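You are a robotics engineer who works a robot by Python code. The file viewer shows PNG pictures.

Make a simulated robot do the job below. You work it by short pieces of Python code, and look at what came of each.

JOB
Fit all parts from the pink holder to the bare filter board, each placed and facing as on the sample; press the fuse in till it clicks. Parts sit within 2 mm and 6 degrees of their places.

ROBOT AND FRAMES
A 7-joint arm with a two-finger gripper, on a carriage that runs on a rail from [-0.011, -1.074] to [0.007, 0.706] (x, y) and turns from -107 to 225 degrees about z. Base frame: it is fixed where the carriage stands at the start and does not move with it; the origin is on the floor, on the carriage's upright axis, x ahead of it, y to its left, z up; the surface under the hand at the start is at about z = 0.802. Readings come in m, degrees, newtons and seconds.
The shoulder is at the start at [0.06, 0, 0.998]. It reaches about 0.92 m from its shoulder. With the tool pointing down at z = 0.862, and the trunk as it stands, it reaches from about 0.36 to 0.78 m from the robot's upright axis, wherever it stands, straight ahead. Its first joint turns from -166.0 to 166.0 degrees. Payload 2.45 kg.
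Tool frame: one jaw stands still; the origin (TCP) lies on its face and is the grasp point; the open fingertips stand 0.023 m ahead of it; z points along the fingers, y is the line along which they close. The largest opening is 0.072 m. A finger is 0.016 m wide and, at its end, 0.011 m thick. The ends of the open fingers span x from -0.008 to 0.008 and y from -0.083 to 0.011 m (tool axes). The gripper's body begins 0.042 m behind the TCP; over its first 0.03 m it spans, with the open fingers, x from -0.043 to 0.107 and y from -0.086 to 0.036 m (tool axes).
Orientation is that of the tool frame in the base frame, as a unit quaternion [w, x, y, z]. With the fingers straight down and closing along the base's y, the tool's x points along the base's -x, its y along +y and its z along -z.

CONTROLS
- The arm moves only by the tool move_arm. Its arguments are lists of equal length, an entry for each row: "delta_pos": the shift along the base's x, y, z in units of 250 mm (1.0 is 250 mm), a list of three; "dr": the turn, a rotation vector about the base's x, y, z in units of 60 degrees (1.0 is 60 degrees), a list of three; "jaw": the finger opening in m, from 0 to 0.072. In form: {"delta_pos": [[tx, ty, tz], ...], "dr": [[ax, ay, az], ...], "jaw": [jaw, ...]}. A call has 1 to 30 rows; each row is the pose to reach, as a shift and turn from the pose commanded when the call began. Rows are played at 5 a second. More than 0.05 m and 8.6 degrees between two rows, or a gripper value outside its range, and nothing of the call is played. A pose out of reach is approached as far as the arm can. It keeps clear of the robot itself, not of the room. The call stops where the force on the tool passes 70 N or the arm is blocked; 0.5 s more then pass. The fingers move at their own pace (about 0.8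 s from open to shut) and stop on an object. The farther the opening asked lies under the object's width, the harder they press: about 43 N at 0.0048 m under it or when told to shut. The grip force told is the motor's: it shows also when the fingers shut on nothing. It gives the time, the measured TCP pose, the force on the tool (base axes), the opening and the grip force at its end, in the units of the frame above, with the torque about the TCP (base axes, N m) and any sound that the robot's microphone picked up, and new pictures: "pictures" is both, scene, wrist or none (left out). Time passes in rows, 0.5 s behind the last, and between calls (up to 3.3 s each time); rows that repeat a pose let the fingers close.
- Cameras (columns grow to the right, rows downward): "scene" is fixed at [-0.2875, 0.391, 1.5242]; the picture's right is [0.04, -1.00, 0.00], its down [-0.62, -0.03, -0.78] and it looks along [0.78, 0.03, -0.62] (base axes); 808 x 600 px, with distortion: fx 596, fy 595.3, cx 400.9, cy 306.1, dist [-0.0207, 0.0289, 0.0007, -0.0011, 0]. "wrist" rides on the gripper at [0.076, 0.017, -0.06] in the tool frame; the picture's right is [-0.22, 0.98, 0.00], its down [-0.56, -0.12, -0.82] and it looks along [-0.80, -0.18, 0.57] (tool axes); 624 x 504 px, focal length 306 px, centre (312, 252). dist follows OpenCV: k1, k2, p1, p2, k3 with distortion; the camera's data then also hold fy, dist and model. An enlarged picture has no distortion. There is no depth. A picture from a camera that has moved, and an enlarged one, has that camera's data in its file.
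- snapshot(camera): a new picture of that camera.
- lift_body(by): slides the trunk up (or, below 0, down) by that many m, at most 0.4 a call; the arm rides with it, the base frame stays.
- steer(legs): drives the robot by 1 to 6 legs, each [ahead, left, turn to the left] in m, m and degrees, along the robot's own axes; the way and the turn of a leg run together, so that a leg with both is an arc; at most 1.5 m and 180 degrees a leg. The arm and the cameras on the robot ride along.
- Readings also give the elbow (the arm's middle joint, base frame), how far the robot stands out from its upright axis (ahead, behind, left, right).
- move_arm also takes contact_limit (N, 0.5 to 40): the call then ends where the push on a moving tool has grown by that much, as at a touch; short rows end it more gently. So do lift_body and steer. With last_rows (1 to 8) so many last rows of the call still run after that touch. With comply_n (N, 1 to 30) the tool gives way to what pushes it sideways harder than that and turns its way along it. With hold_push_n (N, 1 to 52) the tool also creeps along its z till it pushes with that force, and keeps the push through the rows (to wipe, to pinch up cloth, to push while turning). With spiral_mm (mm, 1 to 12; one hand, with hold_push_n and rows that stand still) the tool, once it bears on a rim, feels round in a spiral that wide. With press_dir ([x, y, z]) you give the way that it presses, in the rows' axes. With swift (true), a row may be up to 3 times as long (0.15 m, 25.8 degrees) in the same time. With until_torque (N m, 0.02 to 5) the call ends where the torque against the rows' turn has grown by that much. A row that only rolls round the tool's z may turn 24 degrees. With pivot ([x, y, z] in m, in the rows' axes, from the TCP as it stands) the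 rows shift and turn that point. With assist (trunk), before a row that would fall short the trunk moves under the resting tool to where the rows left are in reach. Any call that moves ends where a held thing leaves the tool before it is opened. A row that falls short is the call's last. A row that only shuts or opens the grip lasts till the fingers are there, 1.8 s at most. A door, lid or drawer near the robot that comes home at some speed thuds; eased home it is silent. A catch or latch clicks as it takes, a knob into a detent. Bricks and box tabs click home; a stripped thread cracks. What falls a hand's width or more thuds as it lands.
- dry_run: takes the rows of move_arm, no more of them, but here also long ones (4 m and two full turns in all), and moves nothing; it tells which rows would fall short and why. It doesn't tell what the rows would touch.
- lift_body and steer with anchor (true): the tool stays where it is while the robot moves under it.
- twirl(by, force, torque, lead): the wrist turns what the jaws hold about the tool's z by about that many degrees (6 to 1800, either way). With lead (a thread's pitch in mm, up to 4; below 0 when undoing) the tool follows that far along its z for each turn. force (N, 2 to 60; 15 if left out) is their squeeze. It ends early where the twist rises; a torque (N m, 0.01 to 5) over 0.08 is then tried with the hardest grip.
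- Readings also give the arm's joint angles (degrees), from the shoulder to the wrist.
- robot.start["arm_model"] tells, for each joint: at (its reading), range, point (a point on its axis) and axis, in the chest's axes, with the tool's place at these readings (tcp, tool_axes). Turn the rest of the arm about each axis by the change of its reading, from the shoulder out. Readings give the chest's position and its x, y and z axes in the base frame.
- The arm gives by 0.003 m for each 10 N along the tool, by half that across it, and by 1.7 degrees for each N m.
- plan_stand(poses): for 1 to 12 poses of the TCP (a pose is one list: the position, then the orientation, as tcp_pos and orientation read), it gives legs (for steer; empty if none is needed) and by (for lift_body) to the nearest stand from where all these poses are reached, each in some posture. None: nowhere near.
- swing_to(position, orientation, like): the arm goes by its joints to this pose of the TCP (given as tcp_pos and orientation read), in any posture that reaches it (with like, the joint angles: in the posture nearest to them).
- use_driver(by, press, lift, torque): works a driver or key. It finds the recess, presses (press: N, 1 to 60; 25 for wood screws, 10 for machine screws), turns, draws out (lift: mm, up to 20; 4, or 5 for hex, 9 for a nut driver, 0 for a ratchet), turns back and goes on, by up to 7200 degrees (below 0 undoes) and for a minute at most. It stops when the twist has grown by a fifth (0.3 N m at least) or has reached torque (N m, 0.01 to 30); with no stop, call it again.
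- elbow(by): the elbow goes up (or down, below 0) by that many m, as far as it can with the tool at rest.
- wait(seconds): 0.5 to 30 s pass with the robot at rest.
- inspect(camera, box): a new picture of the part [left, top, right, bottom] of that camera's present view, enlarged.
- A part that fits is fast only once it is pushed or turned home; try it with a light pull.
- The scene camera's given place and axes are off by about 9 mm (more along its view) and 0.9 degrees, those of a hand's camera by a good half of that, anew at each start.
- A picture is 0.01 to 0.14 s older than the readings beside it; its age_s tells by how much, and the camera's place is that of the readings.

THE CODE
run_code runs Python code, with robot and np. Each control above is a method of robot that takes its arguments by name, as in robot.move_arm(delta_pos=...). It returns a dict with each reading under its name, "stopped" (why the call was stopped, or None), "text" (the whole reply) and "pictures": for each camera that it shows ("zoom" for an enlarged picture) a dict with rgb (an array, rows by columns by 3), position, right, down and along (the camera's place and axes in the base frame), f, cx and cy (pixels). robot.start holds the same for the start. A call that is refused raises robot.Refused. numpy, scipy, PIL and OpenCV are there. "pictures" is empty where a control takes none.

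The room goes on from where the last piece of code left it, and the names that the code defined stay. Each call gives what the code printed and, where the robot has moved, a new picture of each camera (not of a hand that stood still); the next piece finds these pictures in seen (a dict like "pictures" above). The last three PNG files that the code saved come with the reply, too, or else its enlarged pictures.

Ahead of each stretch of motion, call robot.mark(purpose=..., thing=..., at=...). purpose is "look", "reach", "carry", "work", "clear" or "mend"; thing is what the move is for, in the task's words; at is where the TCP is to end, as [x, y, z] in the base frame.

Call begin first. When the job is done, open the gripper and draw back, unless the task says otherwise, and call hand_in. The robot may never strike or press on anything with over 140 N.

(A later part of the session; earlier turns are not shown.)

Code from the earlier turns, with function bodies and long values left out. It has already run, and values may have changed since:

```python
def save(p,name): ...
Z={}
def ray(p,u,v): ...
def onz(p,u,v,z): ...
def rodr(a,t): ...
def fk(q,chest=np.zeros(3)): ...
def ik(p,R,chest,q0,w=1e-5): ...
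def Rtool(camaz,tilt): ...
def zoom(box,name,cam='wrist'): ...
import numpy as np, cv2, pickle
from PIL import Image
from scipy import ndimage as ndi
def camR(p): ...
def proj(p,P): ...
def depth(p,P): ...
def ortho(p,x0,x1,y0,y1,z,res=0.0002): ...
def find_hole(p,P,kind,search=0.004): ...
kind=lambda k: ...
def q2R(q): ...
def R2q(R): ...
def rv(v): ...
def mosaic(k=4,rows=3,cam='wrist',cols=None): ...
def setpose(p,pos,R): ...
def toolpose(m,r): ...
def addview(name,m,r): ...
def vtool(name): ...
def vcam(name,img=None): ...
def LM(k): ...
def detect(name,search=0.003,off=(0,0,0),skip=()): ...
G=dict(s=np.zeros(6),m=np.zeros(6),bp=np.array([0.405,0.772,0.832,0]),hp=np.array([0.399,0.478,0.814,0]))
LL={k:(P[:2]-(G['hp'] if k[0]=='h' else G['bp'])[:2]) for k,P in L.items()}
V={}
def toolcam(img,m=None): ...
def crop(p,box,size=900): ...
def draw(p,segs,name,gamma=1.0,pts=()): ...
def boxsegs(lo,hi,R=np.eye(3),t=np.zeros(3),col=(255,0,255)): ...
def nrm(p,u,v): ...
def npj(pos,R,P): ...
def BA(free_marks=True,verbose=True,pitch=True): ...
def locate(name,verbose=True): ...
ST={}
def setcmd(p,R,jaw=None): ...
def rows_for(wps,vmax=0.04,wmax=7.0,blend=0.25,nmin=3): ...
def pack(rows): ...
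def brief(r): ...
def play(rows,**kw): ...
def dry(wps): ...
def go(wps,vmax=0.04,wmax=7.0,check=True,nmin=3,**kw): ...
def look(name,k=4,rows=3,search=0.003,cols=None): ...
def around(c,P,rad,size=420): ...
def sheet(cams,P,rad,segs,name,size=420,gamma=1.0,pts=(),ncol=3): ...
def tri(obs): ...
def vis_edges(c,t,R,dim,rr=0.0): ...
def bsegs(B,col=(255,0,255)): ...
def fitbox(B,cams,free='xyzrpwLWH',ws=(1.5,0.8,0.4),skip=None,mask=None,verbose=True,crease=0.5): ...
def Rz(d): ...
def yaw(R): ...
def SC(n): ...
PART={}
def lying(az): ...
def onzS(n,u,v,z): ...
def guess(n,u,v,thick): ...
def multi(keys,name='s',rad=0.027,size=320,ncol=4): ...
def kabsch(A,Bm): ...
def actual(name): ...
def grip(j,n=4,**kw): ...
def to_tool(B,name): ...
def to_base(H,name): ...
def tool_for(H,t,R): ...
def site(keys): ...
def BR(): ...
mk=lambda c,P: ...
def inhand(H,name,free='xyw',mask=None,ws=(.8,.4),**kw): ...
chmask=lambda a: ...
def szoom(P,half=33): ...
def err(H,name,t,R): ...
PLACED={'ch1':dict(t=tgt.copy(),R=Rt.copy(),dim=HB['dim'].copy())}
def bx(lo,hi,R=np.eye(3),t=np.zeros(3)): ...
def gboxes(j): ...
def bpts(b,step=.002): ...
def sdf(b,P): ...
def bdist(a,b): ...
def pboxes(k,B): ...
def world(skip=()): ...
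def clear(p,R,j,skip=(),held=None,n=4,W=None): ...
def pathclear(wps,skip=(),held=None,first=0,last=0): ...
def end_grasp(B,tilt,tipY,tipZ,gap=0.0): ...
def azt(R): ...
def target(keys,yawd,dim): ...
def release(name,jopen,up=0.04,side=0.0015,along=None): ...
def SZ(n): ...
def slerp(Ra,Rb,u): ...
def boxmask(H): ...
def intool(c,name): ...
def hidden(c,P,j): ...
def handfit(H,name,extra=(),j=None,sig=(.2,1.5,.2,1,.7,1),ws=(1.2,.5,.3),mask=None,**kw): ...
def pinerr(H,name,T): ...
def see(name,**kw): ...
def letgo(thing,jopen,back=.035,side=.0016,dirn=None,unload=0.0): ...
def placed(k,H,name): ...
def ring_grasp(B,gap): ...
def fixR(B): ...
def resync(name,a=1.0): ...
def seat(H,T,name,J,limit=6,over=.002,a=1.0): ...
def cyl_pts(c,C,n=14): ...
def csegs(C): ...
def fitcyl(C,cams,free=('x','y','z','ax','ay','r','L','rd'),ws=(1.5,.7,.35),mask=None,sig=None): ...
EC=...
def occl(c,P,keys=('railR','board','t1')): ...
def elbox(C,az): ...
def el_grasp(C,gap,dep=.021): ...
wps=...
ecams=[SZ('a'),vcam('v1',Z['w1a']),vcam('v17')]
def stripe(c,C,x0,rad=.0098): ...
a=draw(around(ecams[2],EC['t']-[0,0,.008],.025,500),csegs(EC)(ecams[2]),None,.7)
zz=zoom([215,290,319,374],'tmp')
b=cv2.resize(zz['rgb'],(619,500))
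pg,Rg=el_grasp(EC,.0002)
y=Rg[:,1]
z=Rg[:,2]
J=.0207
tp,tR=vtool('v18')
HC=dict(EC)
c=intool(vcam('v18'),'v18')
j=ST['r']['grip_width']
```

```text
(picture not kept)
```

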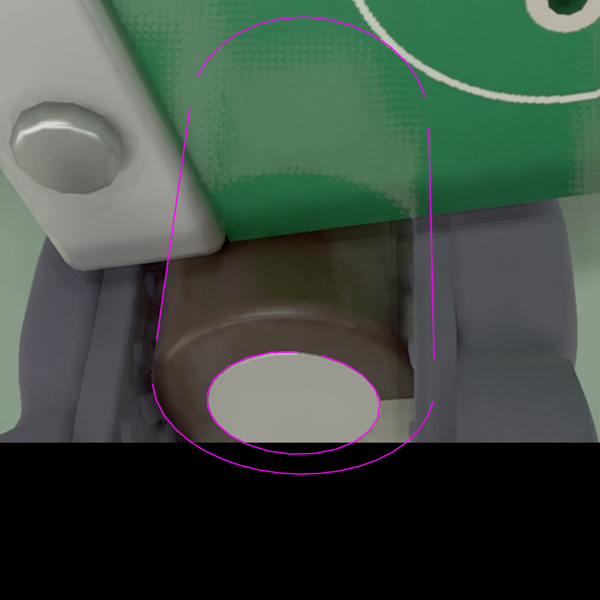

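```python
def elH(HC,az):
    a=HC['a']; x=np.array([-1.,0,0]); x-=(x@a)*a; x/=np.linalg.norm(x); y=np.cross(a,x); s=np.cos(np.radians(az))*x+np.sin(np.radians(az))*y
    return dict(t=HC['t']-a*HC['L']/2,R=np.c_[s,np.cross(a,s),a],dim=np.array([2*HC['r'],2*HC['r'],HC['L']]),pins=[(-.005,0),(.005,0)])
HB=elH(HC,54.5)
resync('v18',.8)
T=target(['e1','e2'],180,HB['dim'])
p,R=tool_for(HB,T['t']+[0,0,.013],T['R']); print(p,azt(R))
p0,R0_=ST['p'].copy(),ST['R'].copy()
wps=[(p0+[.002,0,.012],R0_,J),(p0+[.003,0,.056],slerp(R0_,R,.12),J),(p+[0.004,0,.014],slerp(R0_,R,.9),J),(p,R,J)]
pathclear(wps,skip=['el'],held=HB,first=8)
robot.mark(purpose='carry',thing='electrolytic capacitor',at=(p-[0,0,.013]).tolist())
r=go(wps,vmax=.025)
see('v19')
c=intool(vcam('v19'),'v19'); Bh=to_base(HB,'v19'); sc=szoom(Bh['t'],50); c2=intool(sc,'v19')
sheet([c,c2],HC['t']+[0,0,.022],0.035,csegs(HC),'s',gamma=.6,size=640);
```

```text
resync mm [-0.64  0.46  0.74] deg [0.34 0.01 0.24] x 0.8
[0.4542 0.6991 0.8868] (np.float64(304.9), np.float64(0.4), np.float64(0.2))
path 45 [(13.0, ('held', 'board'), 44), (21.4, ('held', 'railR'), 44), (24.8, ('m0', 'ch2ring'), 44), (29.3, ('held', 'ch2ring'), 39), (30.5, ('motor', 'sample'), 9)]
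dry: every row is in reach
t 58.3 tcp [0.4547, 0.6994, 0.8878] off cmd mm [0.5 0.3 1. ] deg [ 0.1 -0.2 -0. ] F [-0.5, 0.2, -0.3] w 0.0235 gf 26.2 q [-15.2, 34.7, 23.3, 113.9, -32.6, 41.3, -83.1] stopped None
   extra {"joints allow a turn about the tool's z of": [360.0, -110.0]}
v19 8 holes; offset mm [-1.4872  0.8697  0.    ] sd [0.0584 0.0524 0.    ]
v19 8 rms mm 0.006 d [ 1.3  -0.68 -0.29] [ 0.05 -0.03 -0.01]
v19 8 holes; offset mm [ 0.0027 -0.0002  0.    ] sd [0.0078 0.0092 0.    ]
v19 8 rms mm 0.006 d [ 1.3  -0.67 -0.29] [ 0.06 -0.03 -0.01]
at 58 s; pictures: scene, wrist, _.png, s.png
```

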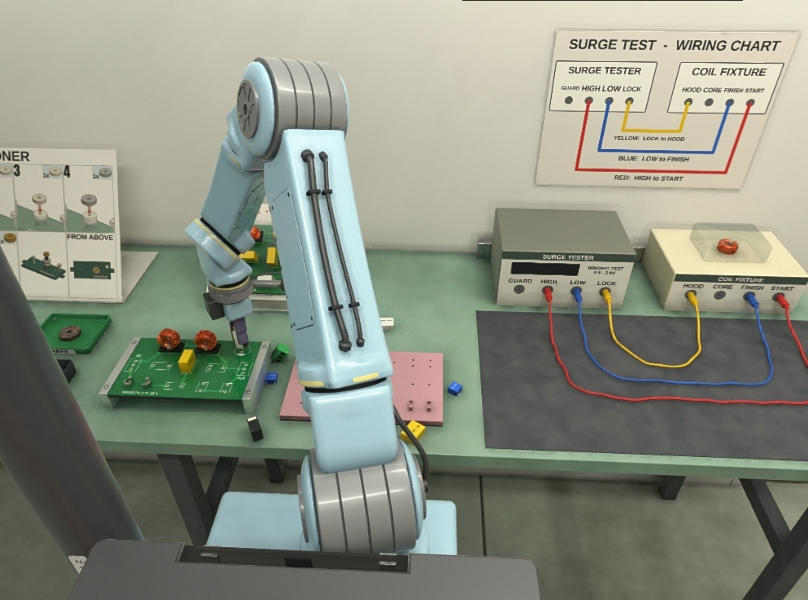

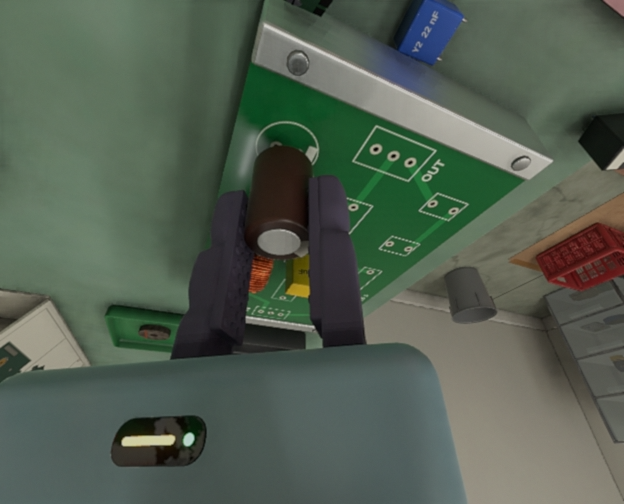

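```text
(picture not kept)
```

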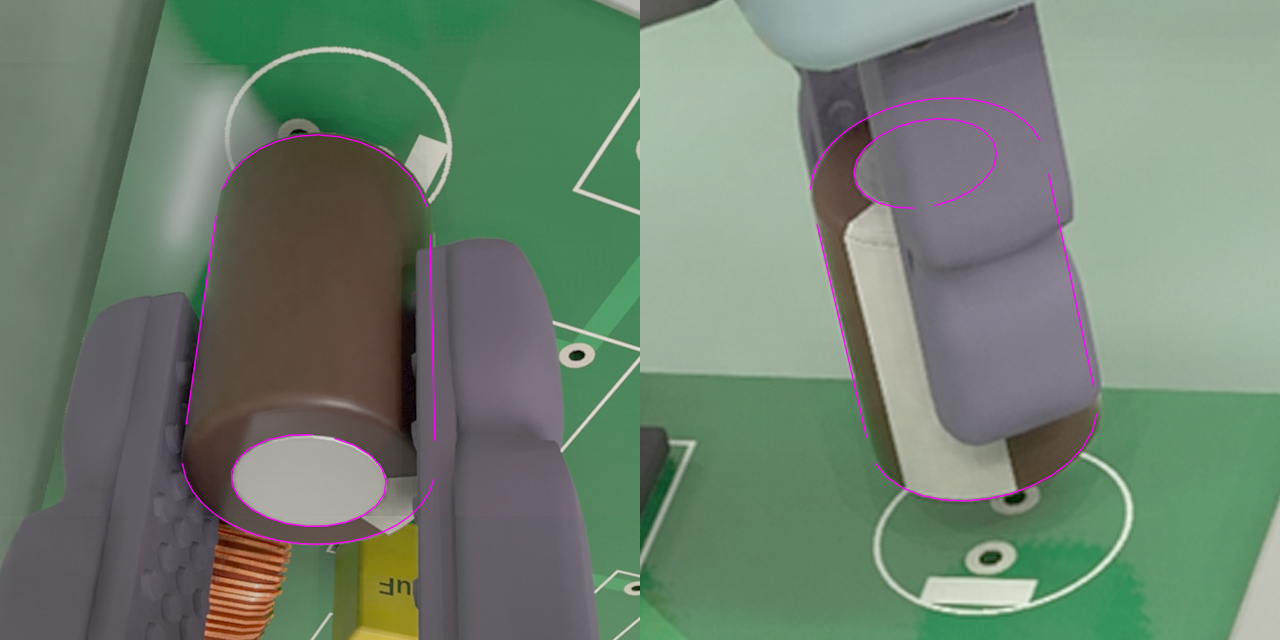

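```python
fitcyl(HC,[c,c2],free=('x','y','z','ax','ay'),sig=(.5,.5,.3,1,1),mask=lambda ci,c,P,kd: hidden(c,P,j),ws=(.7,.35))
s=stripe(c,HC,np.array([-1.,0,0]),.009); print(s)
HB=elH(HC,s[0] if abs(s[1]-56)<3 else 54.5)
Bh=pinerr(HB,'v19',T)
resync('v19',.6)
p,R=tool_for(HB,T['t']+[0,0,.0068],T['R'])
r=go([(p,R,J)],vmax=.008)
see('v20',rows=2); Bh=pinerr(HB,'v20',T)
```

```text
n 95 med 0.048 {'t': array([-0.0007, -0.012 ,  0.0026]), 'a': array([-0.015 , -0.0027, -0.9999]), 'r': np.float64(0.0124), 'L': np.float64(0.0383), 'rr': np.float64(0.0015), 'rd': np.float64(0.0075), 'hd': np.float64(0.0003)}
(np.float64(42.0), np.float64(35.0))
pin tips - holes mm [ 1.17 -0.34  8.21] [ 1.17 -0.34  8.18] | deg [-0.32 -0.17 -0.01]
resync mm [ 1.05 -0.07  0.11] deg [ 0.25 -0.19 -0.01] x 0.6
dry: every row is in reach
t 59.3 tcp [0.4551, 0.698, 0.879] off cmd mm [ 0.9 -1.1 -1.5] deg [-0.4 -0.1 -0.1] F [-0.6, 0.0, -0.4] w 0.0235 gf 26.2 q [-15.6, 35.4, 22.7, 114.2, -32.8, 40.0, -82.2] stopped None
   extra {"joints allow a turn about the tool's z of": [360.0, -110.0]}
v20 4 holes; offset mm [ 0.0013 -0.379   0.    ] sd [0.1473 1.2926 0.    ]
v20 4 rms mm 0.266 d [ 1.61 -4.05  2.09] [ 0.11  0.07 -3.43]
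v20 3 holes; offset mm [-0.0212  0.1013  0.    ] sd [0.1483 0.4823 0.    ]
v20 4 rms mm 0.267 d [ 1.62 -4.04  2.09] [ 0.11  0.07 -3.43]
pin tips - holes mm [ 2.56 -5.61  2.42] [ 2.59 -4.98  2.42] | deg [-0.25 -0.03 -3.58]
at 59 s; pictures: scene, wrist, _.png
```

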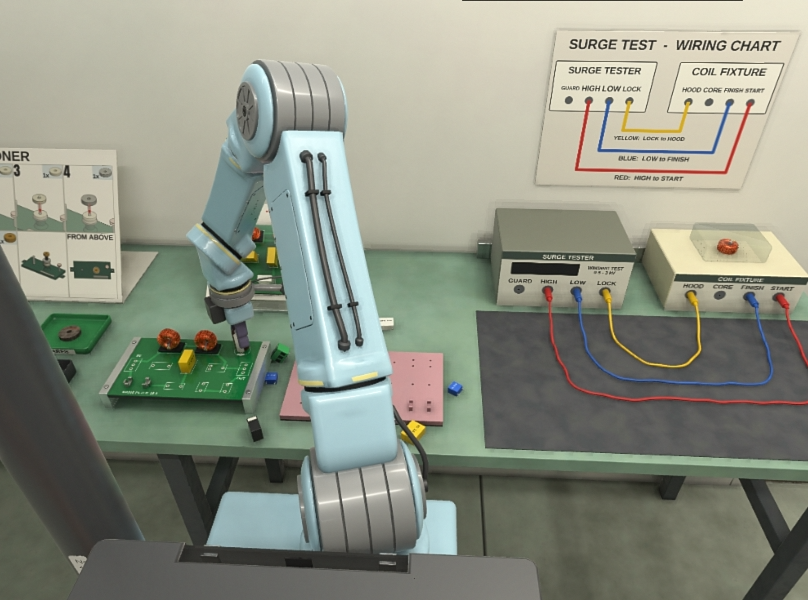

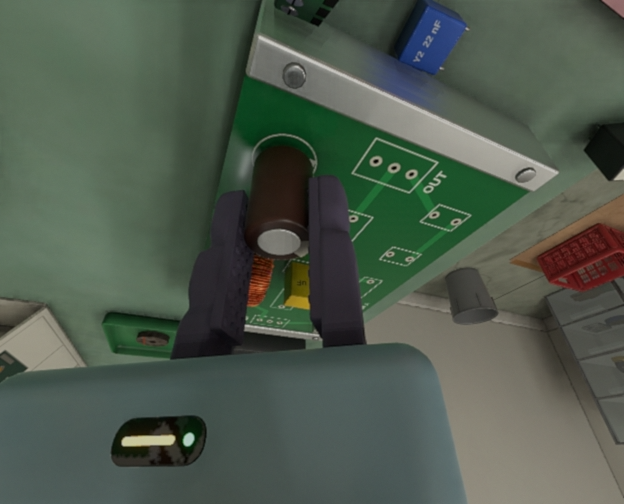

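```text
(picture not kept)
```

```python
print({k:np.round(LL[k]*1e3,2) for k in ('y1a','y1b','y2a','y2b','o1','o3')},V['v20']['obs'].keys(),V['v19']['obs'].keys())
cc=vcam('v19')
for k in ('y2a','y2b'):
    r_=find_hole(cc,LM(k),'b',0.005); print(k,r_[1]-LM(k)); LL[k]=(BR().T@(r_[1]-G['bp'][:3]))[:2]
detect('v19',.0015)
V['v20']['d'][:]=0; V['v20']['obs']={}; V['v20']['m']=mosaic(4,3); detect('v20',.003); locate('v20'); detect('v20',.0015); locate('v20')
BA(pitch=False,verbose=False); print(G['bp'],G['m'][:3])
print({k:np.round(LL[k]*1e3,2) for k in ('y1a','y1b','y2a','y2b','o1','o3')})
T=target(['e1','e2'],180,HB['dim']); Bh=pinerr(HB,'v20',T)
c=intool(vcam('v20'),'v20')
for rad in (.008,.0085,.009,.0095): print(stripe(c,HC,np.array([-1.,0,0]),rad))
sc=szoom(Bh['t'],50)
sheet([vcam('v20'),sc],Bh['t']-[0,0,.006],0.033,csegs(dict(HC,t=Bh['t']+Bh['R'][:,2]*HC['L']/2,a=Bh['R'][:,2])),'s',gamma=.6,size=560,pts=[LM('e1'),LM('e2')]);
```

```text
{'y1a': array([-38.48, -37.99]), 'y1b': array([-53.49, -37.99]), 'y2a': array([-38.09, -74.99]), 'y2b': array([-52.16, -74.48]), 'o1': array([  9.5, -96. ]), 'o3': array([ -9.51, -95.98])} dict_keys(['o1', 'o2', 'o3', 'y2a']) dict_keys(['in1', 'in2', 'in3', 'r3', 'o1', 'o2', 'o3', 'rb'])
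Traceback (most recent call last):
  File "code48", line 4, in <module>
    r_=find_hole(cc,LM(k),'b',0.005); print(k,r_[1]-LM(k)); LL[k]=(BR().T@(r_[1]-G['bp'][:3]))[:2]
                                              ~~^^^
TypeError: 'NoneType' object is not subscriptable
at 59 s; pictures: none, as the robot has not moved
```

```python
o=ortho(vcam('v19'),0.345,0.44,0.67,0.77,G['bp'][2],0.00012).copy()
for k in LL:
    P=LM(k); cv2.circle(o,(int((0.77-P[1])/0.00012),int((0.44-P[0])/0.00012)),3,(255,0,0),-1)
Image.fromarray(o).save('o.png')
```

```text
at 59 s; pictures: o.png
```

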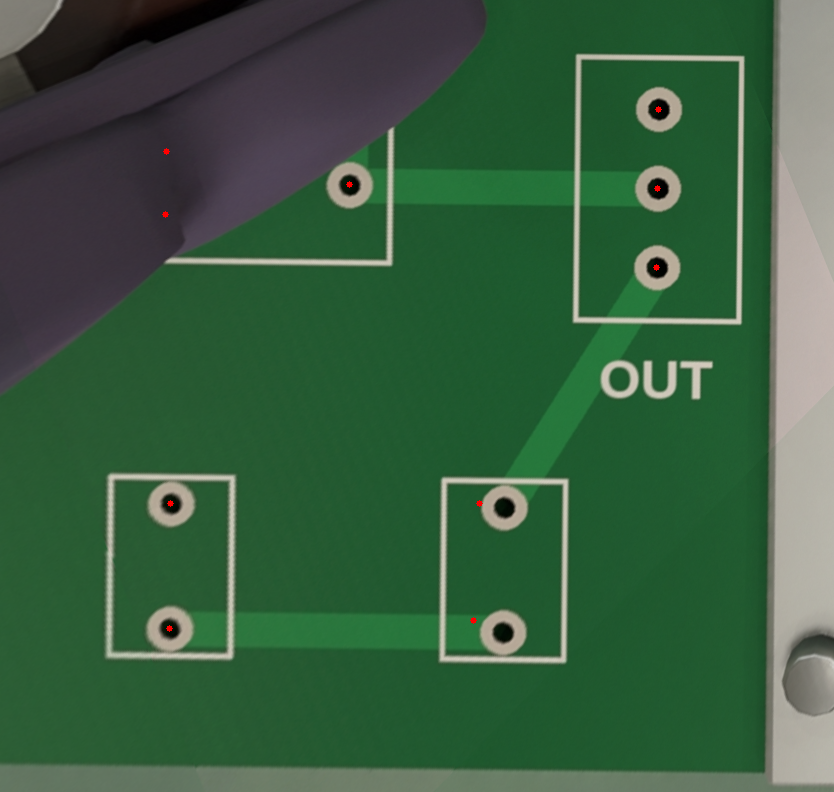

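```python
lib8=r'''
_fh=globals().get('_fh',find_hole)
def find_hole(p,P,kind,search=0.004):
    r=_fh(p,P,kind,search)
    if r is not None or kind!='b': return r
    res=.0001; h=search+.004; uv=proj(p,P)[0]; Hh,W=p['rgb'].shape[:2]
    if depth(p,P)[0]<0.02 or not(8<uv[0]<W-8 and 8<uv[1]<Hh-8): return None
    R=cv2.GaussianBlur(ortho(p,P[0]-h,P[0]+h,P[1]-h,P[1]+h,P[2],res)[...,0].astype(float),(0,0),1.0); hi=np.percentile(R,97); lo=np.percentile(R,1)
    if hi-lo<45: return None
    m=R>(hi+lo)/2; lab,n=ndi.label(ndi.binary_fill_holes(m)&~m)
    for i in range(1,n+1):
        ii,jj=np.nonzero(lab==i); a=len(ii)*.01
        if not 3.6<a<7: continue
        ev=np.linalg.eigvalsh(np.cov(ii,jj))
        if ev[1]/ev[0]>1.3 or abs(4*np.pi*np.sqrt(ev[0]*ev[1])/len(ii)-1)>.02: continue
        Q=np.array([P[0]+h-ii.mean()*res,P[1]+h-jj.mean()*res,P[2]])
        if np.linalg.norm(Q-P)<search: return proj(p,Q)[0],Q,a
'''
open('lib8.py','w').write(lib8); exec(lib8)
for k in ('y2a','y2b'):
    r_=find_hole(cc,LM(k),'b',0.005); print(k,r_[1]-LM(k)); LL[k]=(BR().T@(r_[1]-G['bp'][:3]))[:2]
detect('v19',.0015)
V['v20']['d'][:]=0; V['v20']['obs']={}; V['v20']['m']=mosaic(4,3); detect('v20',.003); locate('v20'); detect('v20',.0015); locate('v20')
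BA(pitch=False,verbose=False); print(G['bp'],G['m'][:3])
print({k:np.round(LL[k]*1e3,2) for k in ('y1a','y1b','y2a','y2b','o1','o3')})
T=target(['e1','e2'],180,HB['dim']); Bh=pinerr(HB,'v20',T)
c=intool(vcam('v20'),'v20')
for rad in (.008,.0085,.009,.0095): print(stripe(c,HC,np.array([-1.,0,0]),rad))
sc=szoom(Bh['t'],50)
sheet([vcam('v20'),sc],Bh['t']-[0,0,.006],0.033,csegs(dict(HC,t=Bh['t']+Bh['R'][:,2]*HC['L']/2,a=Bh['R'][:,2])),'s',gamma=.6,size=560,pts=[LM('e1'),LM('e2')]);
```

```text
y2a [-0.0004 -0.003   0.    ]
y2b [-0.0014 -0.0035  0.    ]
v19 13 holes; offset mm [ 0.0008 -0.0044  0.    ] sd [0.0072 0.0131 0.    ]
v20 13 holes; offset mm [0.081  0.4363 0.    ] sd [0.0322 0.0678 0.    ]
v20 13 rms mm 0.007 d [-0.17 -0.28 -0.13] [0.01 0.   0.  ]
v20 13 holes; offset mm [-0.0001  0.0003  0.    ] sd [0.007  0.0089 0.    ]
v20 13 rms mm 0.006 d [-0.16 -0.28 -0.11] [ 0.   -0.    0.01]
[ 0.4183  0.7869  0.8331 -0.0113] [ 0.0051  0.0001 -0.0024]
{'y1a': array([-38.49, -37.99]), 'y1b': array([-53.49, -37.99]), 'y2a': array([-38.5 , -77.98]), 'y2b': array([-53.49, -78.  ]), 'o1': array([  9.5 , -95.98]), 'o3': array([ -9.51, -95.97])}
pin tips - holes mm [ 0.43 -0.8   0.05] [ 0.43 -0.78  0.03] | deg [-0.36 -0.11 -0.14]
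(np.float64(341.25), np.float64(36.50000000000006))
(np.float64(47.25), np.float64(46.5))
(np.float64(42.5), np.float64(36.0))
(np.float64(42.0), np.float64(35.0))
at 59 s; pictures: s.png
```

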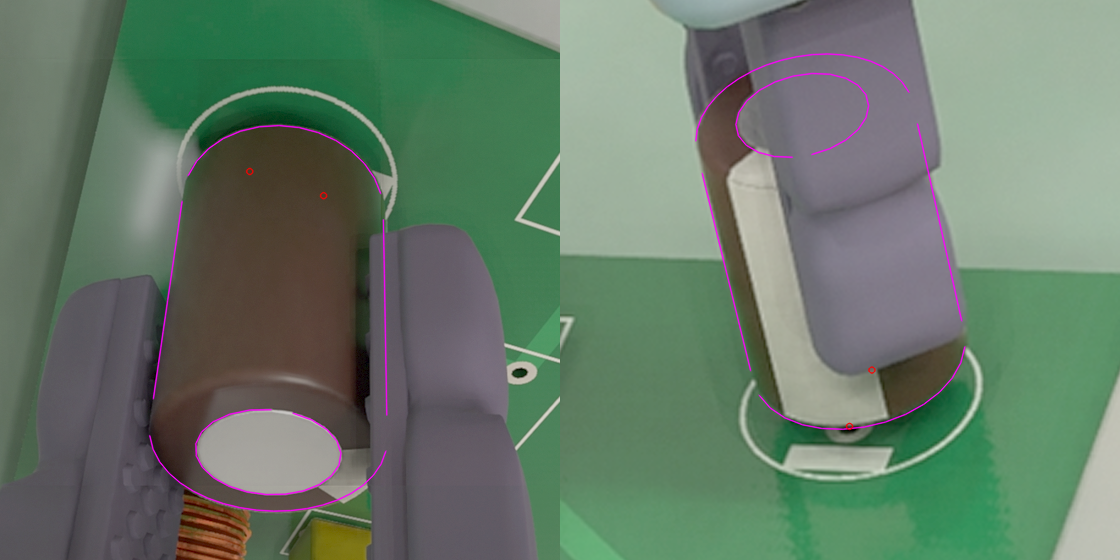

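```python
HB=elH(HC,53.5); THING='electrolytic capacitor'
r=seat(HB,T,'v20',J)
see('v21',rows=3); Bh=pinerr(HB,'v21',T)
sc=szoom(Bh['t'],50)
sheet([vcam('v21'),sc],Bh['t']-[0,0,.006],0.033,csegs(dict(HC,t=Bh['t']+Bh['R'][:,2]*HC['L']/2,a=Bh['R'][:,2])),'s',gamma=.6,size=560,pts=[LM('e1'),LM('e2')]);
```

```text
resync mm [ 0.16 -0.6  -1.5 ] deg [-0.36 -0.11 -0.14] x 1.0
t 61.2 tcp [0.4535, 0.698, 0.8744] off cmd mm [-0.7 -0.8  2.4] deg [ 0.4 -0.2 -0.3] F [-0.5, 0.1, 2.9] w 0.0235 gf 26.6 q [-15.1, 36.0, 23.1, 114.8, -32.6, 38.2, -82.4] stopped None
   extra {"joints allow a turn about the tool's z of": [360.0, -110.0]}
v21 12 holes; offset mm [-0.3108 -0.8394  0.    ] sd [0.0118 0.0147 0.    ]
v21 12 rms mm 0.004 d [ 0.32  0.84 -0.05] [ 0.01  0.03 -0.  ]
v21 12 holes; offset mm [-0.0015  0.0029  0.    ] sd [0.0069 0.0112 0.    ]
v21 12 rms mm 0.005 d [ 0.34  0.83 -0.02] [0.   0.02 0.01]
pin tips - holes mm [-0.54 -0.07 -5.46] [-0.54 -0.03 -5.49] | deg [ 0.48 -0.15 -0.24]
at 61 s; pictures: scene, wrist, _.png, s.png
```

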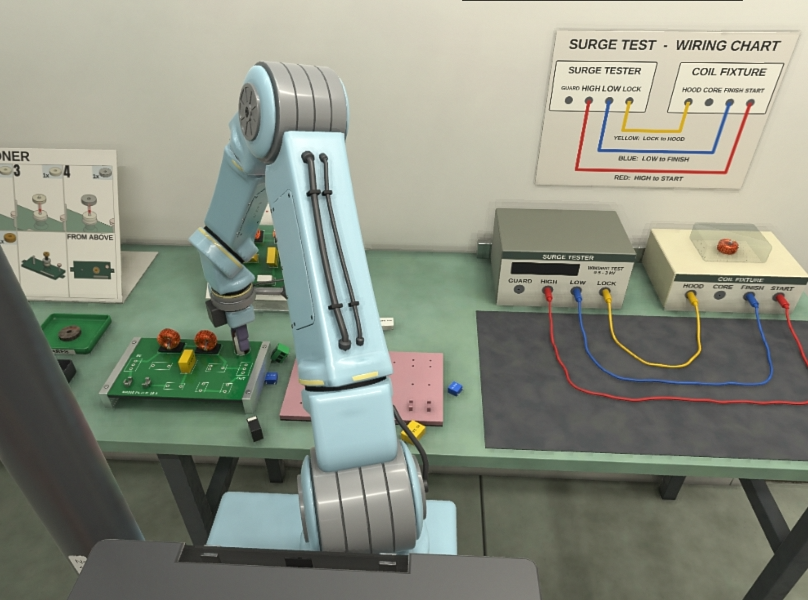

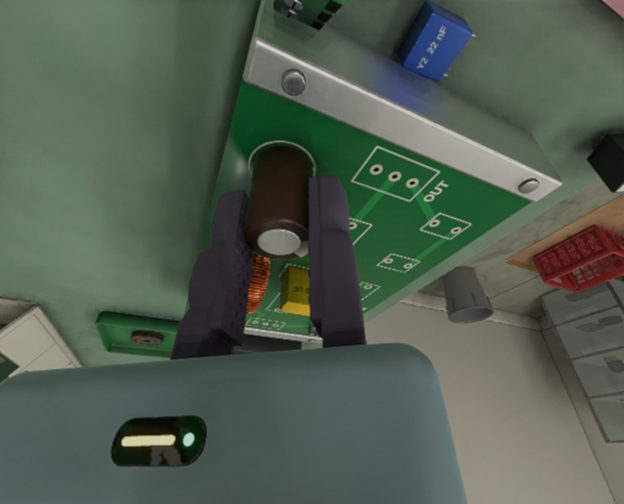

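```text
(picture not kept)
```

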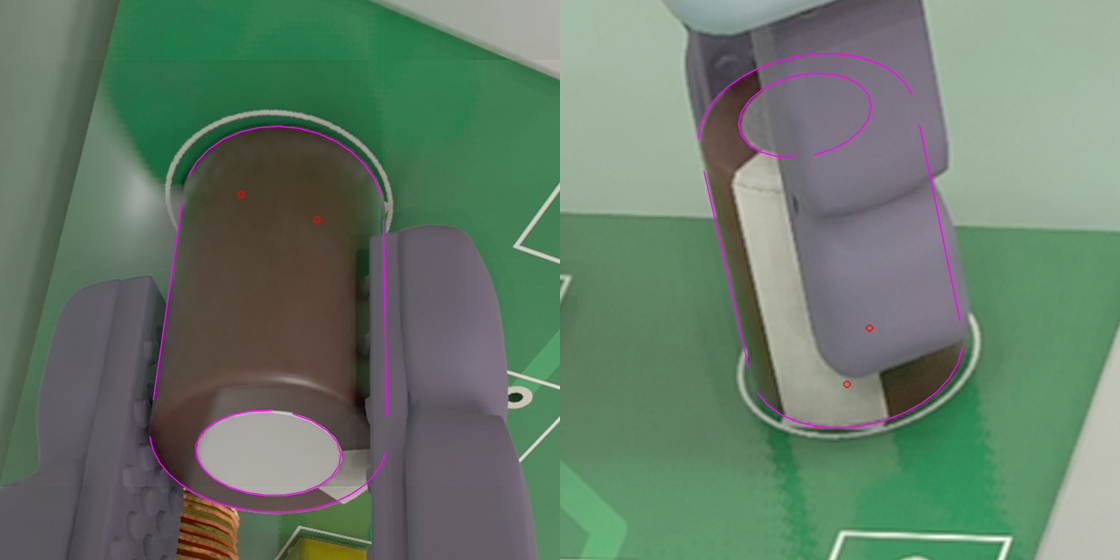

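```python
placed('el',HB,'v21'); PLACED['el']['R']=BR(); PLACED['el']['dim']=np.array([.0235,.0235,.0385])
B=PART['t1']
cams=[SZ('a'),vcam('v1',Z['w1a']),vcam('v17'),vcam('v18')]
Wd=world(['el','t1'])
fitbox(B,cams,'xyzrpwLWH',ws=(1,.5,.3),mask=lambda c,P: occl(c,P,('railR','board')))
sheet(cams,B['t'],0.026,bsegs(B),'s',size=340,ncol=4,gamma=.7)
def side_grasp(B,tilt,tipX,tipZ,gap=0.0):
    Rl=Rtool(0,tilt)  # tool y = -Y of the part (openings), lean toward +X
    tip=np.array([tipX,-B['dim'][1]/2-gap,-B['dim'][2]/2+tipZ])
    return B['R']@(tip-.023*Rl[:,2])+B['t'],B['R']@Rl
T=target(['in1','in3'],180,B['dim'])
for th in (40,43,46):
  for tx,tz in ((-.002,.009),(.002,.010),(.004,.009)):
    p,R=side_grasp(B,th,tx,tz,.002); print(th,tx,tz,azt(R),clear(p,R,.023,skip=['t1']))
  p,R=side_grasp(T,th,tx,tz,.002); print('   put',azt(R),clear(p,R,.023,skip=['t1']))
```

```text
n 371 med mm 0.046 t [0.4752 0.6446 0.8173] dim [28.73 16.65 21.81] X [ 0.014 -0.558  0.83 ] Z [-0.028  0.829  0.558]
40 -0.002 0.009 (np.float64(271.8), np.float64(-16.1), np.float64(-0.2)) [(-3.1, 'motor', 'el'), (3.0, 'm1', 'railR'), (10.5, 'body', 'el'), (13.2, 'f0', 'table')]
40 0.002 0.01 (np.float64(271.8), np.float64(-16.1), np.float64(-0.2)) [(0.8, 'motor', 'el'), (5.3, 'm1', 'railR'), (12.9, 'body', 'el'), (17.1, 'f0', 'table')]
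40 0.004 0.009 (np.float64(271.8), np.float64(-16.1), np.float64(-0.2)) [(1.9, 'motor', 'el'), (7.4, 'm1', 'railR'), (15.1, 'body', 'el'), (18.2, 'f0', 'table')]
   put (np.float64(179.4), np.float64(40.0), np.float64(0.0)) [(1.4, 'f0', 'railL'), (3.9, 'f0', 'board'), (13.4, 'm1', 'clips'), (25.6, 'cam', 'trays')]
43 -0.002 0.009 (np.float64(271.8), np.float64(-13.1), np.float64(-0.2)) [(-0.0, 'motor', 'el'), (4.2, 'm1', 'railR'), (13.6, 'f0', 'table'), (14.0, 'body', 'el')]
43 0.002 0.01 (np.float64(271.8), np.float64(-13.1), np.float64(-0.2)) [(3.8, 'motor', 'el'), (6.4, 'm1', 'railR'), (16.4, 'body', 'el'), (17.5, 'f0', 'table')]
43 0.004 0.009 (np.float64(271.8), np.float64(-13.1), np.float64(-0.2)) [(4.9, 'motor', 'el'), (8.5, 'm1', 'railR'), (18.6, 'body', 'el'), (18.6, 'f0', 'table')]
   put (np.float64(179.4), np.float64(43.0), np.float64(0.0)) [(1.0, 'f0', 'railL'), (3.5, 'f0', 'board'), (12.2, 'm1', 'clips'), (22.8, 'cam', 'trays')]
46 -0.002 0.009 (np.float64(271.8), np.float64(-10.1), np.float64(-0.2)) [(2.9, 'motor', 'el'), (5.4, 'm1', 'railR'), (14.0, 'f0', 'table'), (17.5, 'body', 'el')]
46 0.002 0.01 (np.float64(271.8), np.float64(-10.1), np.float64(-0.2)) [(6.7, 'motor', 'el'), (7.4, 'm1', 'railR'), (17.9, 'f0', 'table'), (19.5, 'm1', 'board')]
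46 0.004 0.009 (np.float64(271.8), np.float64(-10.1), np.float64(-0.2)) [(7.9, 'motor', 'el'), (9.5, 'm1', 'railR'), (18.6, 'f0', 'holder'), (19.0, 'f0', 'table')]
   put (np.float64(179.4), np.float64(46.0), np.float64(0.0)) [(0.7, 'f0', 'railL'), (3.2, 'f0', 'board'), (10.9, 'm1', 'clips'), (21.0, 'cam', 'trays')]
at 61 s; pictures: s.png
```

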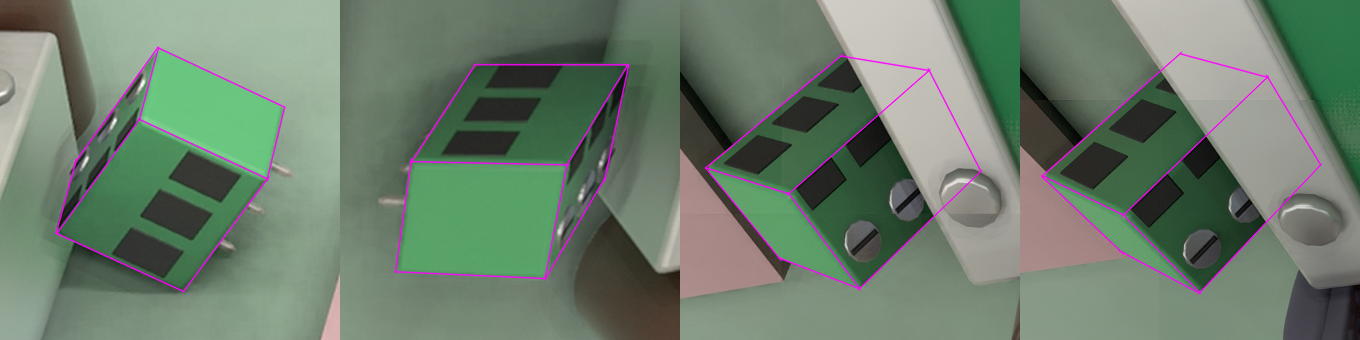

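```python
r=letgo('electrolytic capacitor',.030,back=.033,dirn=[0,0,1],unload=.0015)
GA=(44,.001,.011)
pg,Rg=side_grasp(B,*GA,.003); print(clear(pg,Rg,.025,skip=['t1']))
pre=pg-Rg[:,2]*.03
wps=[(np.array([0.459,0.655,0.908]),slerp(ST['R'],Rg,.6),.027),(pre,Rg,.025)]
pathclear(wps)
robot.mark(purpose='reach',thing='terminal block by the rail',at=pg.tolist())
r=go(wps,vmax=.025)
see('v22')
fitbox(B,[SZ('a'),vcam('v1',Z['w1a']),vcam('v17'),vcam('v22')],'xyzrpwLWH',ws=(.8,.4,.3),mask=lambda c,P: occl(c,P,('railR','board')))
B['pins']=[(-.0095,0),(0,0),(.0095,0)]
sheet([vcam('v22'),SZ('a')],B['t'],0.026,bsegs(B),'s',size=500,gamma=.7);
```

```text
t 62.8 tcp [0.4529, 0.6985, 0.9092] off cmd mm [0.  0.6 2.7] deg [ 0.5  0.4 -0.3] F [-0.3, -0.2, 0.3] w 0.0305 gf 0.0 q [-12.9, 32.6, 25.7, 113.6, -31.4, 44.1, -86.4] stopped None
   extra {"joints allow a turn about the tool's z of": [360.0, -110.0]}
[(4.6, 'motor', 'el'), (5.7, 'm1', 'railR'), (16.2, 'body', 'el'), (17.3, 'f0', 'table')]
path 15 [(11.1, ('m0', 'railR'), 14), (12.5, ('f0', 'el'), 0), (12.6, ('m0', 'el'), 1), (13.3, ('f0', 't1'), 14), (20.2, ('m0', 'board'), 14)]
dry: every row is in reach
t 65.0 tcp [0.463, 0.6558, 0.871] off cmd mm [-0.4  0.9  1.1] deg [ 0.3 -0.2 -0.1] F [0.5, -0.3, -0.6] w 0.0255 gf 0.1 q [-26.9, 35.4, 6.5, 113.9, -34.5, 45.3, -52.7] stopped None
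   extra {"joints allow a turn about the tool's z of": [360.0, -140.0]}
v22 12 holes; offset mm [-0.1532 -0.2652  0.    ] sd [0.0384 0.0362 0.    ]
v22 12 rms mm 0.011 d [ 0.12  0.52 -0.26] [0.03 0.02 0.03]
v22 12 holes; offset mm [-0.0004 -0.0026  0.    ] sd [0.013  0.0055 0.    ]
v22 12 rms mm 0.010 d [ 0.12  0.51 -0.23] [0.03 0.02 0.03]
n 406 med mm 0.059 t [0.4752 0.6446 0.8173] dim [28.68 16.68 21.83] X [ 0.019 -0.56   0.828] Z [-0.03   0.828  0.56 ]
at 65 s; pictures: scene, wrist, _.png, s.png
```

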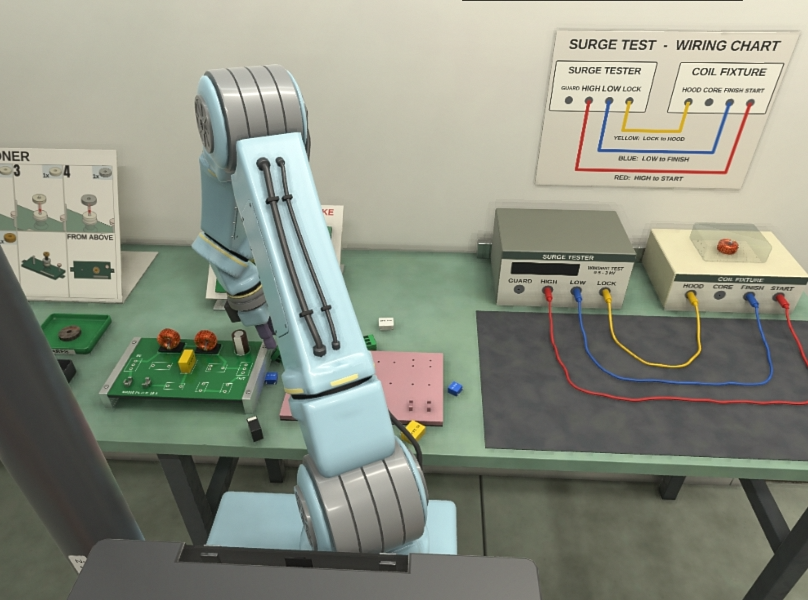

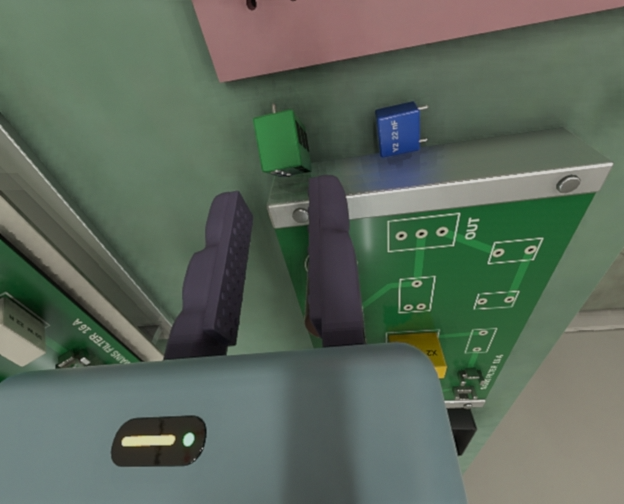

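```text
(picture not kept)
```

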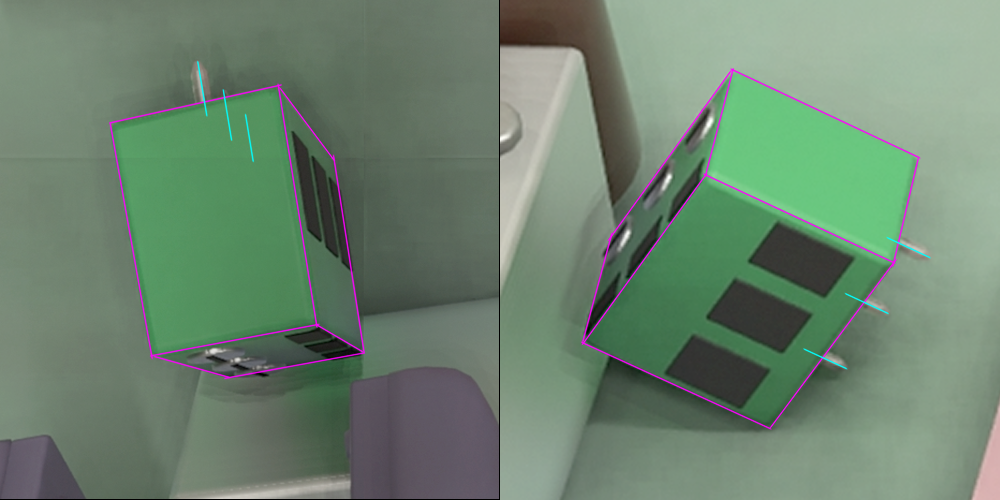

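```python
resync('v22',.6)
pg,Rg=side_grasp(B,*GA,.0002); y=Rg[:,1]; z=Rg[:,2]; print(clear(pg,Rg,.025,skip=['t1']))
r=go([(pg+y*.0025-z*.018,Rg,.025),(pg+y*.002-z*.003,Rg,.025),(pg,Rg,.022)],vmax=0.008,contact_limit=6)
J=.0128; r=grip(J,2)
see('v23',rows=3)
HB=to_tool(B,'v23')
HB=handfit(HB,'v23',sig=(.2,1.5,.2,1.5,.7,1.5))
Bh=to_base(HB,'v23'); sheet([vcam('v23')],Bh['t'],0.028,bsegs(Bh),'s',size=600,gamma=.7); print(HB['t'],HB['R'])
```

```text
resync mm [-0.13  1.1   0.68] deg [ 0.33 -0.05 -0.07] x 0.6
[(4.8, 'motor', 'el'), (6.1, 'f1', 'railR'), (16.4, 'body', 'el'), (17.5, 'f0', 'table')]
dry: every row is in reach
t 66.8 tcp [0.466, 0.6494, 0.8413] off cmd mm [-0.5  0.8  0.6] deg [ 0.1 -0.2  0. ] F [-0.2, 0.4, 0.4] w 0.022 gf 0.0 q [-26.8, 38.6, 5.4, 114.7, -35.1, 40.6, -50.5] stopped None
   extra {"joints allow a turn about the tool's z of": [360.0, -140.0]}
t 67.8 tcp [0.4659, 0.6492, 0.8412] off cmd mm [-0.6  0.6  0.5] deg [ 0.1 -0.2  0. ] F [-0.5, 0.3, 0.2] w 0.0163 gf 26.7 q [-26.8, 38.6, 5.4, 114.7, -35.1, 40.6, -50.5] stopped None
   extra {'mean force': [-0.08, 0.02, 0.01], "joints allow a turn about the tool's z of": [360.0, -140.0]}
v23 11 holes; offset mm [ 0.2703 -0.0254  0.    ] sd [0.1118 0.2183 0.    ]
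v23 11 rms mm 0.008 d [-0.11 -0.4   0.19] [ 0.02  0.08 -0.02]
v23 11 holes; offset mm [-0.      0.0017  0.    ] sd [0.0065 0.0093 0.    ]
v23 11 rms mm 0.006 d [-0.11 -0.41  0.2 ] [ 0.01  0.07 -0.02]
n 57 med mm 0.048 t [-0.0006 -0.0081  0.0247] dim [28.68 16.68 21.83] X [ 0.717  0.    -0.697] Z [-0.697  0.003 -0.717]
in-hand shift mm [-0.    1.45 -0.01] deg [ 0.24  0.07 -0.19]
[-0.0006 -0.0081  0.0247] [[ 0.7166 -0.0019 -0.6975]
 [ 0.0002 -1.      0.003 ]
 [-0.6975 -0.0023 -0.7166]]
at 68 s; pictures: scene, wrist, _.png, s.png
```

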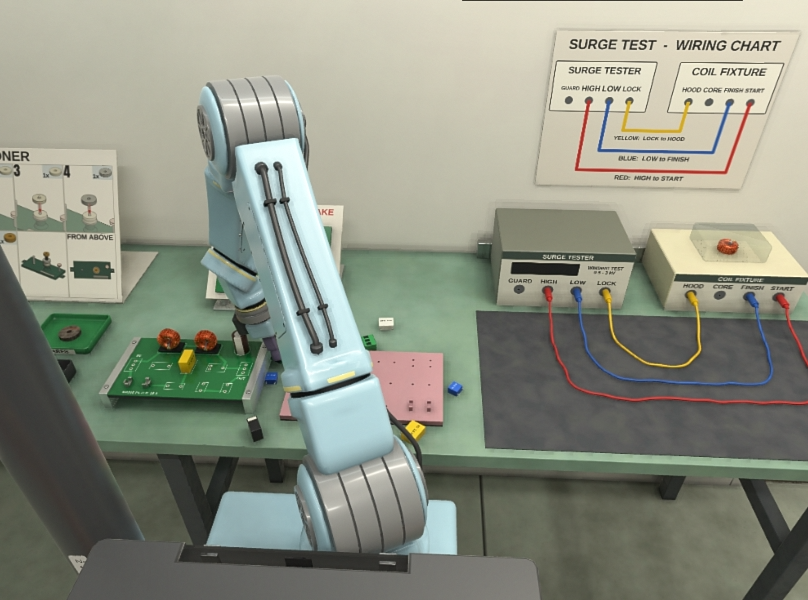

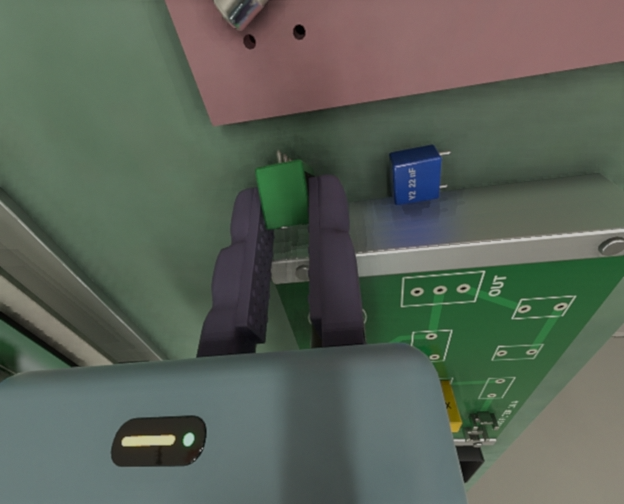

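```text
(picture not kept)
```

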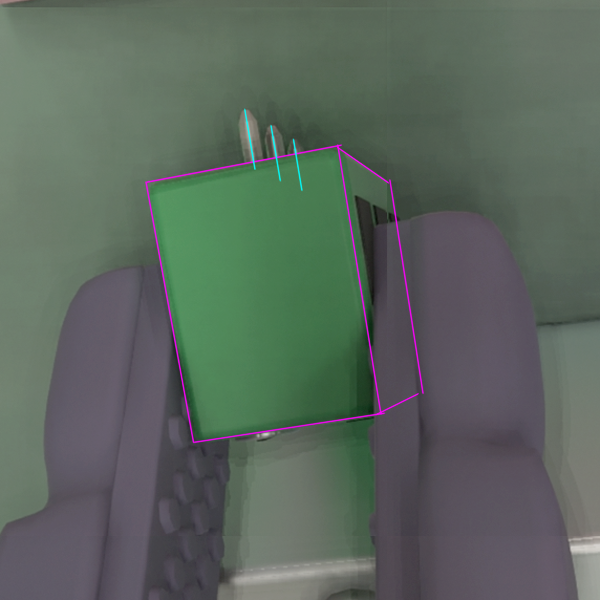

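```python
resync('v23',.8)
T=target(['in1','in3'],180,HB['dim'])
print('openings face',-T['R'][:,1])
p,R=tool_for(HB,T['t']+[0,0,.014],T['R']); print(p,azt(R))
p0,R0_=ST['p'].copy(),ST['R'].copy()
wps=[(p0+[0,-.003,.015],R0_,J),(p0+[-.005,-.003,.07],slerp(R0_,R,.08),J),([0.42,0.79,0.935],slerp(R0_,R,.6),J),(p+[0,0,.025],slerp(R0_,R,.97),J),(p,R,J)]
pathclear(wps,skip=['t1'],held=HB,first=4)
robot.mark(purpose='carry',thing='terminal block IN',at=(p-[0,0,.014]).tolist())
r=go(wps)
see('v24')
Bh=pinerr(HB,'v24',T); sc=szoom(Bh['t'],50); holes=[LM(k) for k in LL if k[0]!='h']
sheet([vcam('v24'),sc],Bh['t']-[0,0,.01],0.033,bsegs(Bh),'s',size=640,gamma=0.6,pts=holes);
```

```text
resync mm [-1.04  0.14  0.88] deg [ 0.16 -0.09  0.1 ] x 0.8
openings face [ 0.0113  0.9999 -0.    ]
[0.4019 0.8911 0.8753] (np.float64(179.4), np.float64(44.2), np.float64(0.2))
path 42 [(6.1, ('held', 'el'), 12), (12.6, ('held', 'railL'), 41), (14.0, ('held', 'board'), 41), (15.9, ('held', 'ch2ring'), 18), (18.1, ('held', 'ch1ring'), 34)]
dry: every row is in reach
t 71.9 tcp [0.403, 0.8918, 0.8756] off cmd mm [1.1 0.7 0.3] deg [ 0.2 -0.1  0. ] F [0.2, 0.4, 0.3] w 0.0163 gf 27.2 q [-99.9, 55.5, -52.1, 109.6, -6.1, 12.2, 70.7] stopped None
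   extra {"joints allow a turn about the tool's z of": [100.0, -290.0]}
v24 4 holes; offset mm [ 1.6696 -0.2824  0.    ] sd [0.106  0.2699 0.    ]
v24 4 rms mm 0.033 d [-0.33 -0.17 -0.36] [-0.03  0.    0.03]
v24 4 holes; offset mm [ 0.0022 -0.0028  0.    ] sd [0.0123 0.0502 0.    ]
v24 4 rms mm 0.033 d [-0.35 -0.16 -0.35] [-0.03  0.    0.02]
pin tips - holes mm [0.33 0.04 8.87] [0.33 0.02 8.85] [0.33 0.   8.84] | deg [ 0.16 -0.07  0.12]
at 72 s; pictures: scene, wrist, _.png, s.png
```

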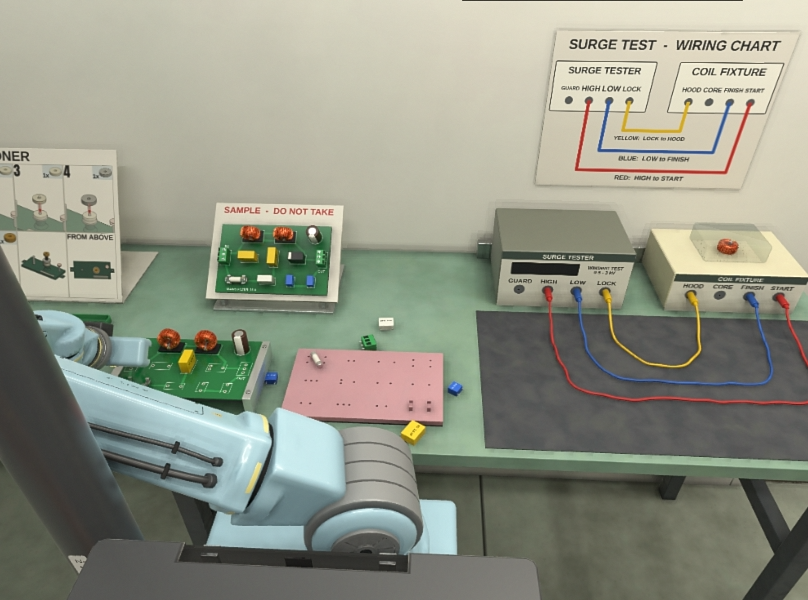

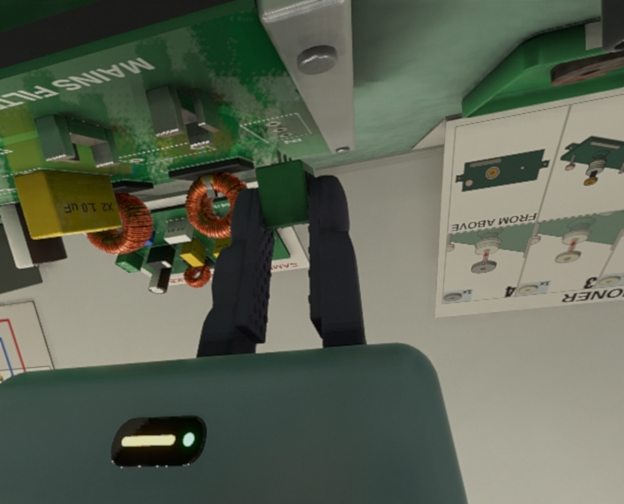

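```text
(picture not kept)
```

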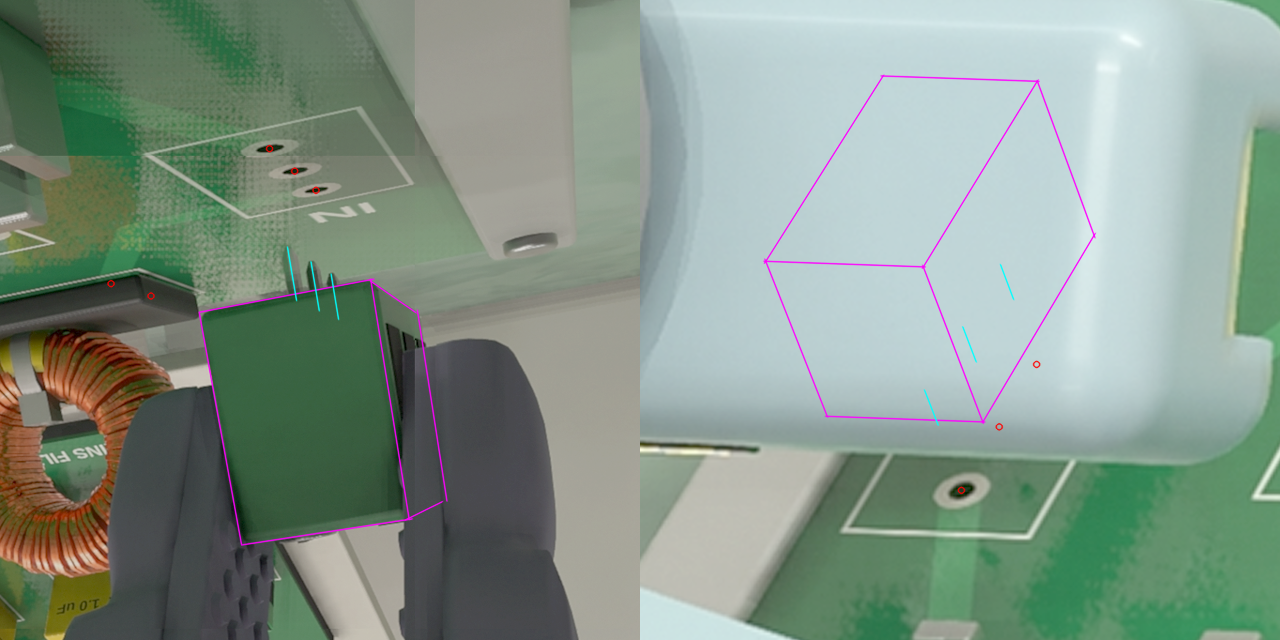

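```python
print(V['v24']['obs'].keys())
HB=handfit(HB,'v24',sig=(.2,.3,.2,.7,.7,.7),ws=(.6,.3)); Bh=pinerr(HB,'v24',T)
resync('v24',.6)
p,R=tool_for(HB,T['t']+[0,0,.0078],T['R'])
r=go([(p,R,J)],vmax=.008)
see('v25',rows=2); Bh=pinerr(HB,'v25',T); print(V['v25']['obs'].keys())
sheet([vcam('v25')],Bh['t']-[0,0.012,.012],0.035,bsegs(Bh),'s',size=900,gamma=0.6,pts=holes);
```

```text
dict_keys(['in1', 'in2', 'in3', 'x1b'])
n 52 med mm 0.036 t [-0.0006 -0.0081  0.0247] dim [28.68 16.68 21.83] X [ 0.717 -0.001 -0.698] Z [-0.698  0.003 -0.717]
in-hand shift mm [0.01 0.02 0.  ] deg [-0.02  0.   -0.04]
pin tips - holes mm [0.32 0.07 8.85] [0.32 0.04 8.84] [0.32 0.02 8.83] | deg [ 0.15 -0.06  0.16]
resync mm [ 0.28 -0.1  -0.14] deg [ 0.16 -0.07  0.12] x 0.6
dry: every row is in reach
t 73.0 tcp [0.402, 0.89, 0.8699] off cmd mm [ 0.1 -1.1  0.8] deg [0.2 0.1 0.1] F [-0.2, -0.9, -0.6] w 0.0163 gf 26.8 q [-99.8, 56.2, -51.8, 109.7, -5.7, 11.5, 71.1] stopped None
   extra {"joints allow a turn about the tool's z of": [110.0, -300.0]}
v25 no holes
v25 no holes
pin tips - holes mm [ 0.13 -1.08  2.99] [ 0.13 -1.11  2.99] [ 0.13 -1.13  2.99] | deg [0.14 0.03 0.13]
dict_keys([])
at 73 s; pictures: scene, wrist, _.png, s.png
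```

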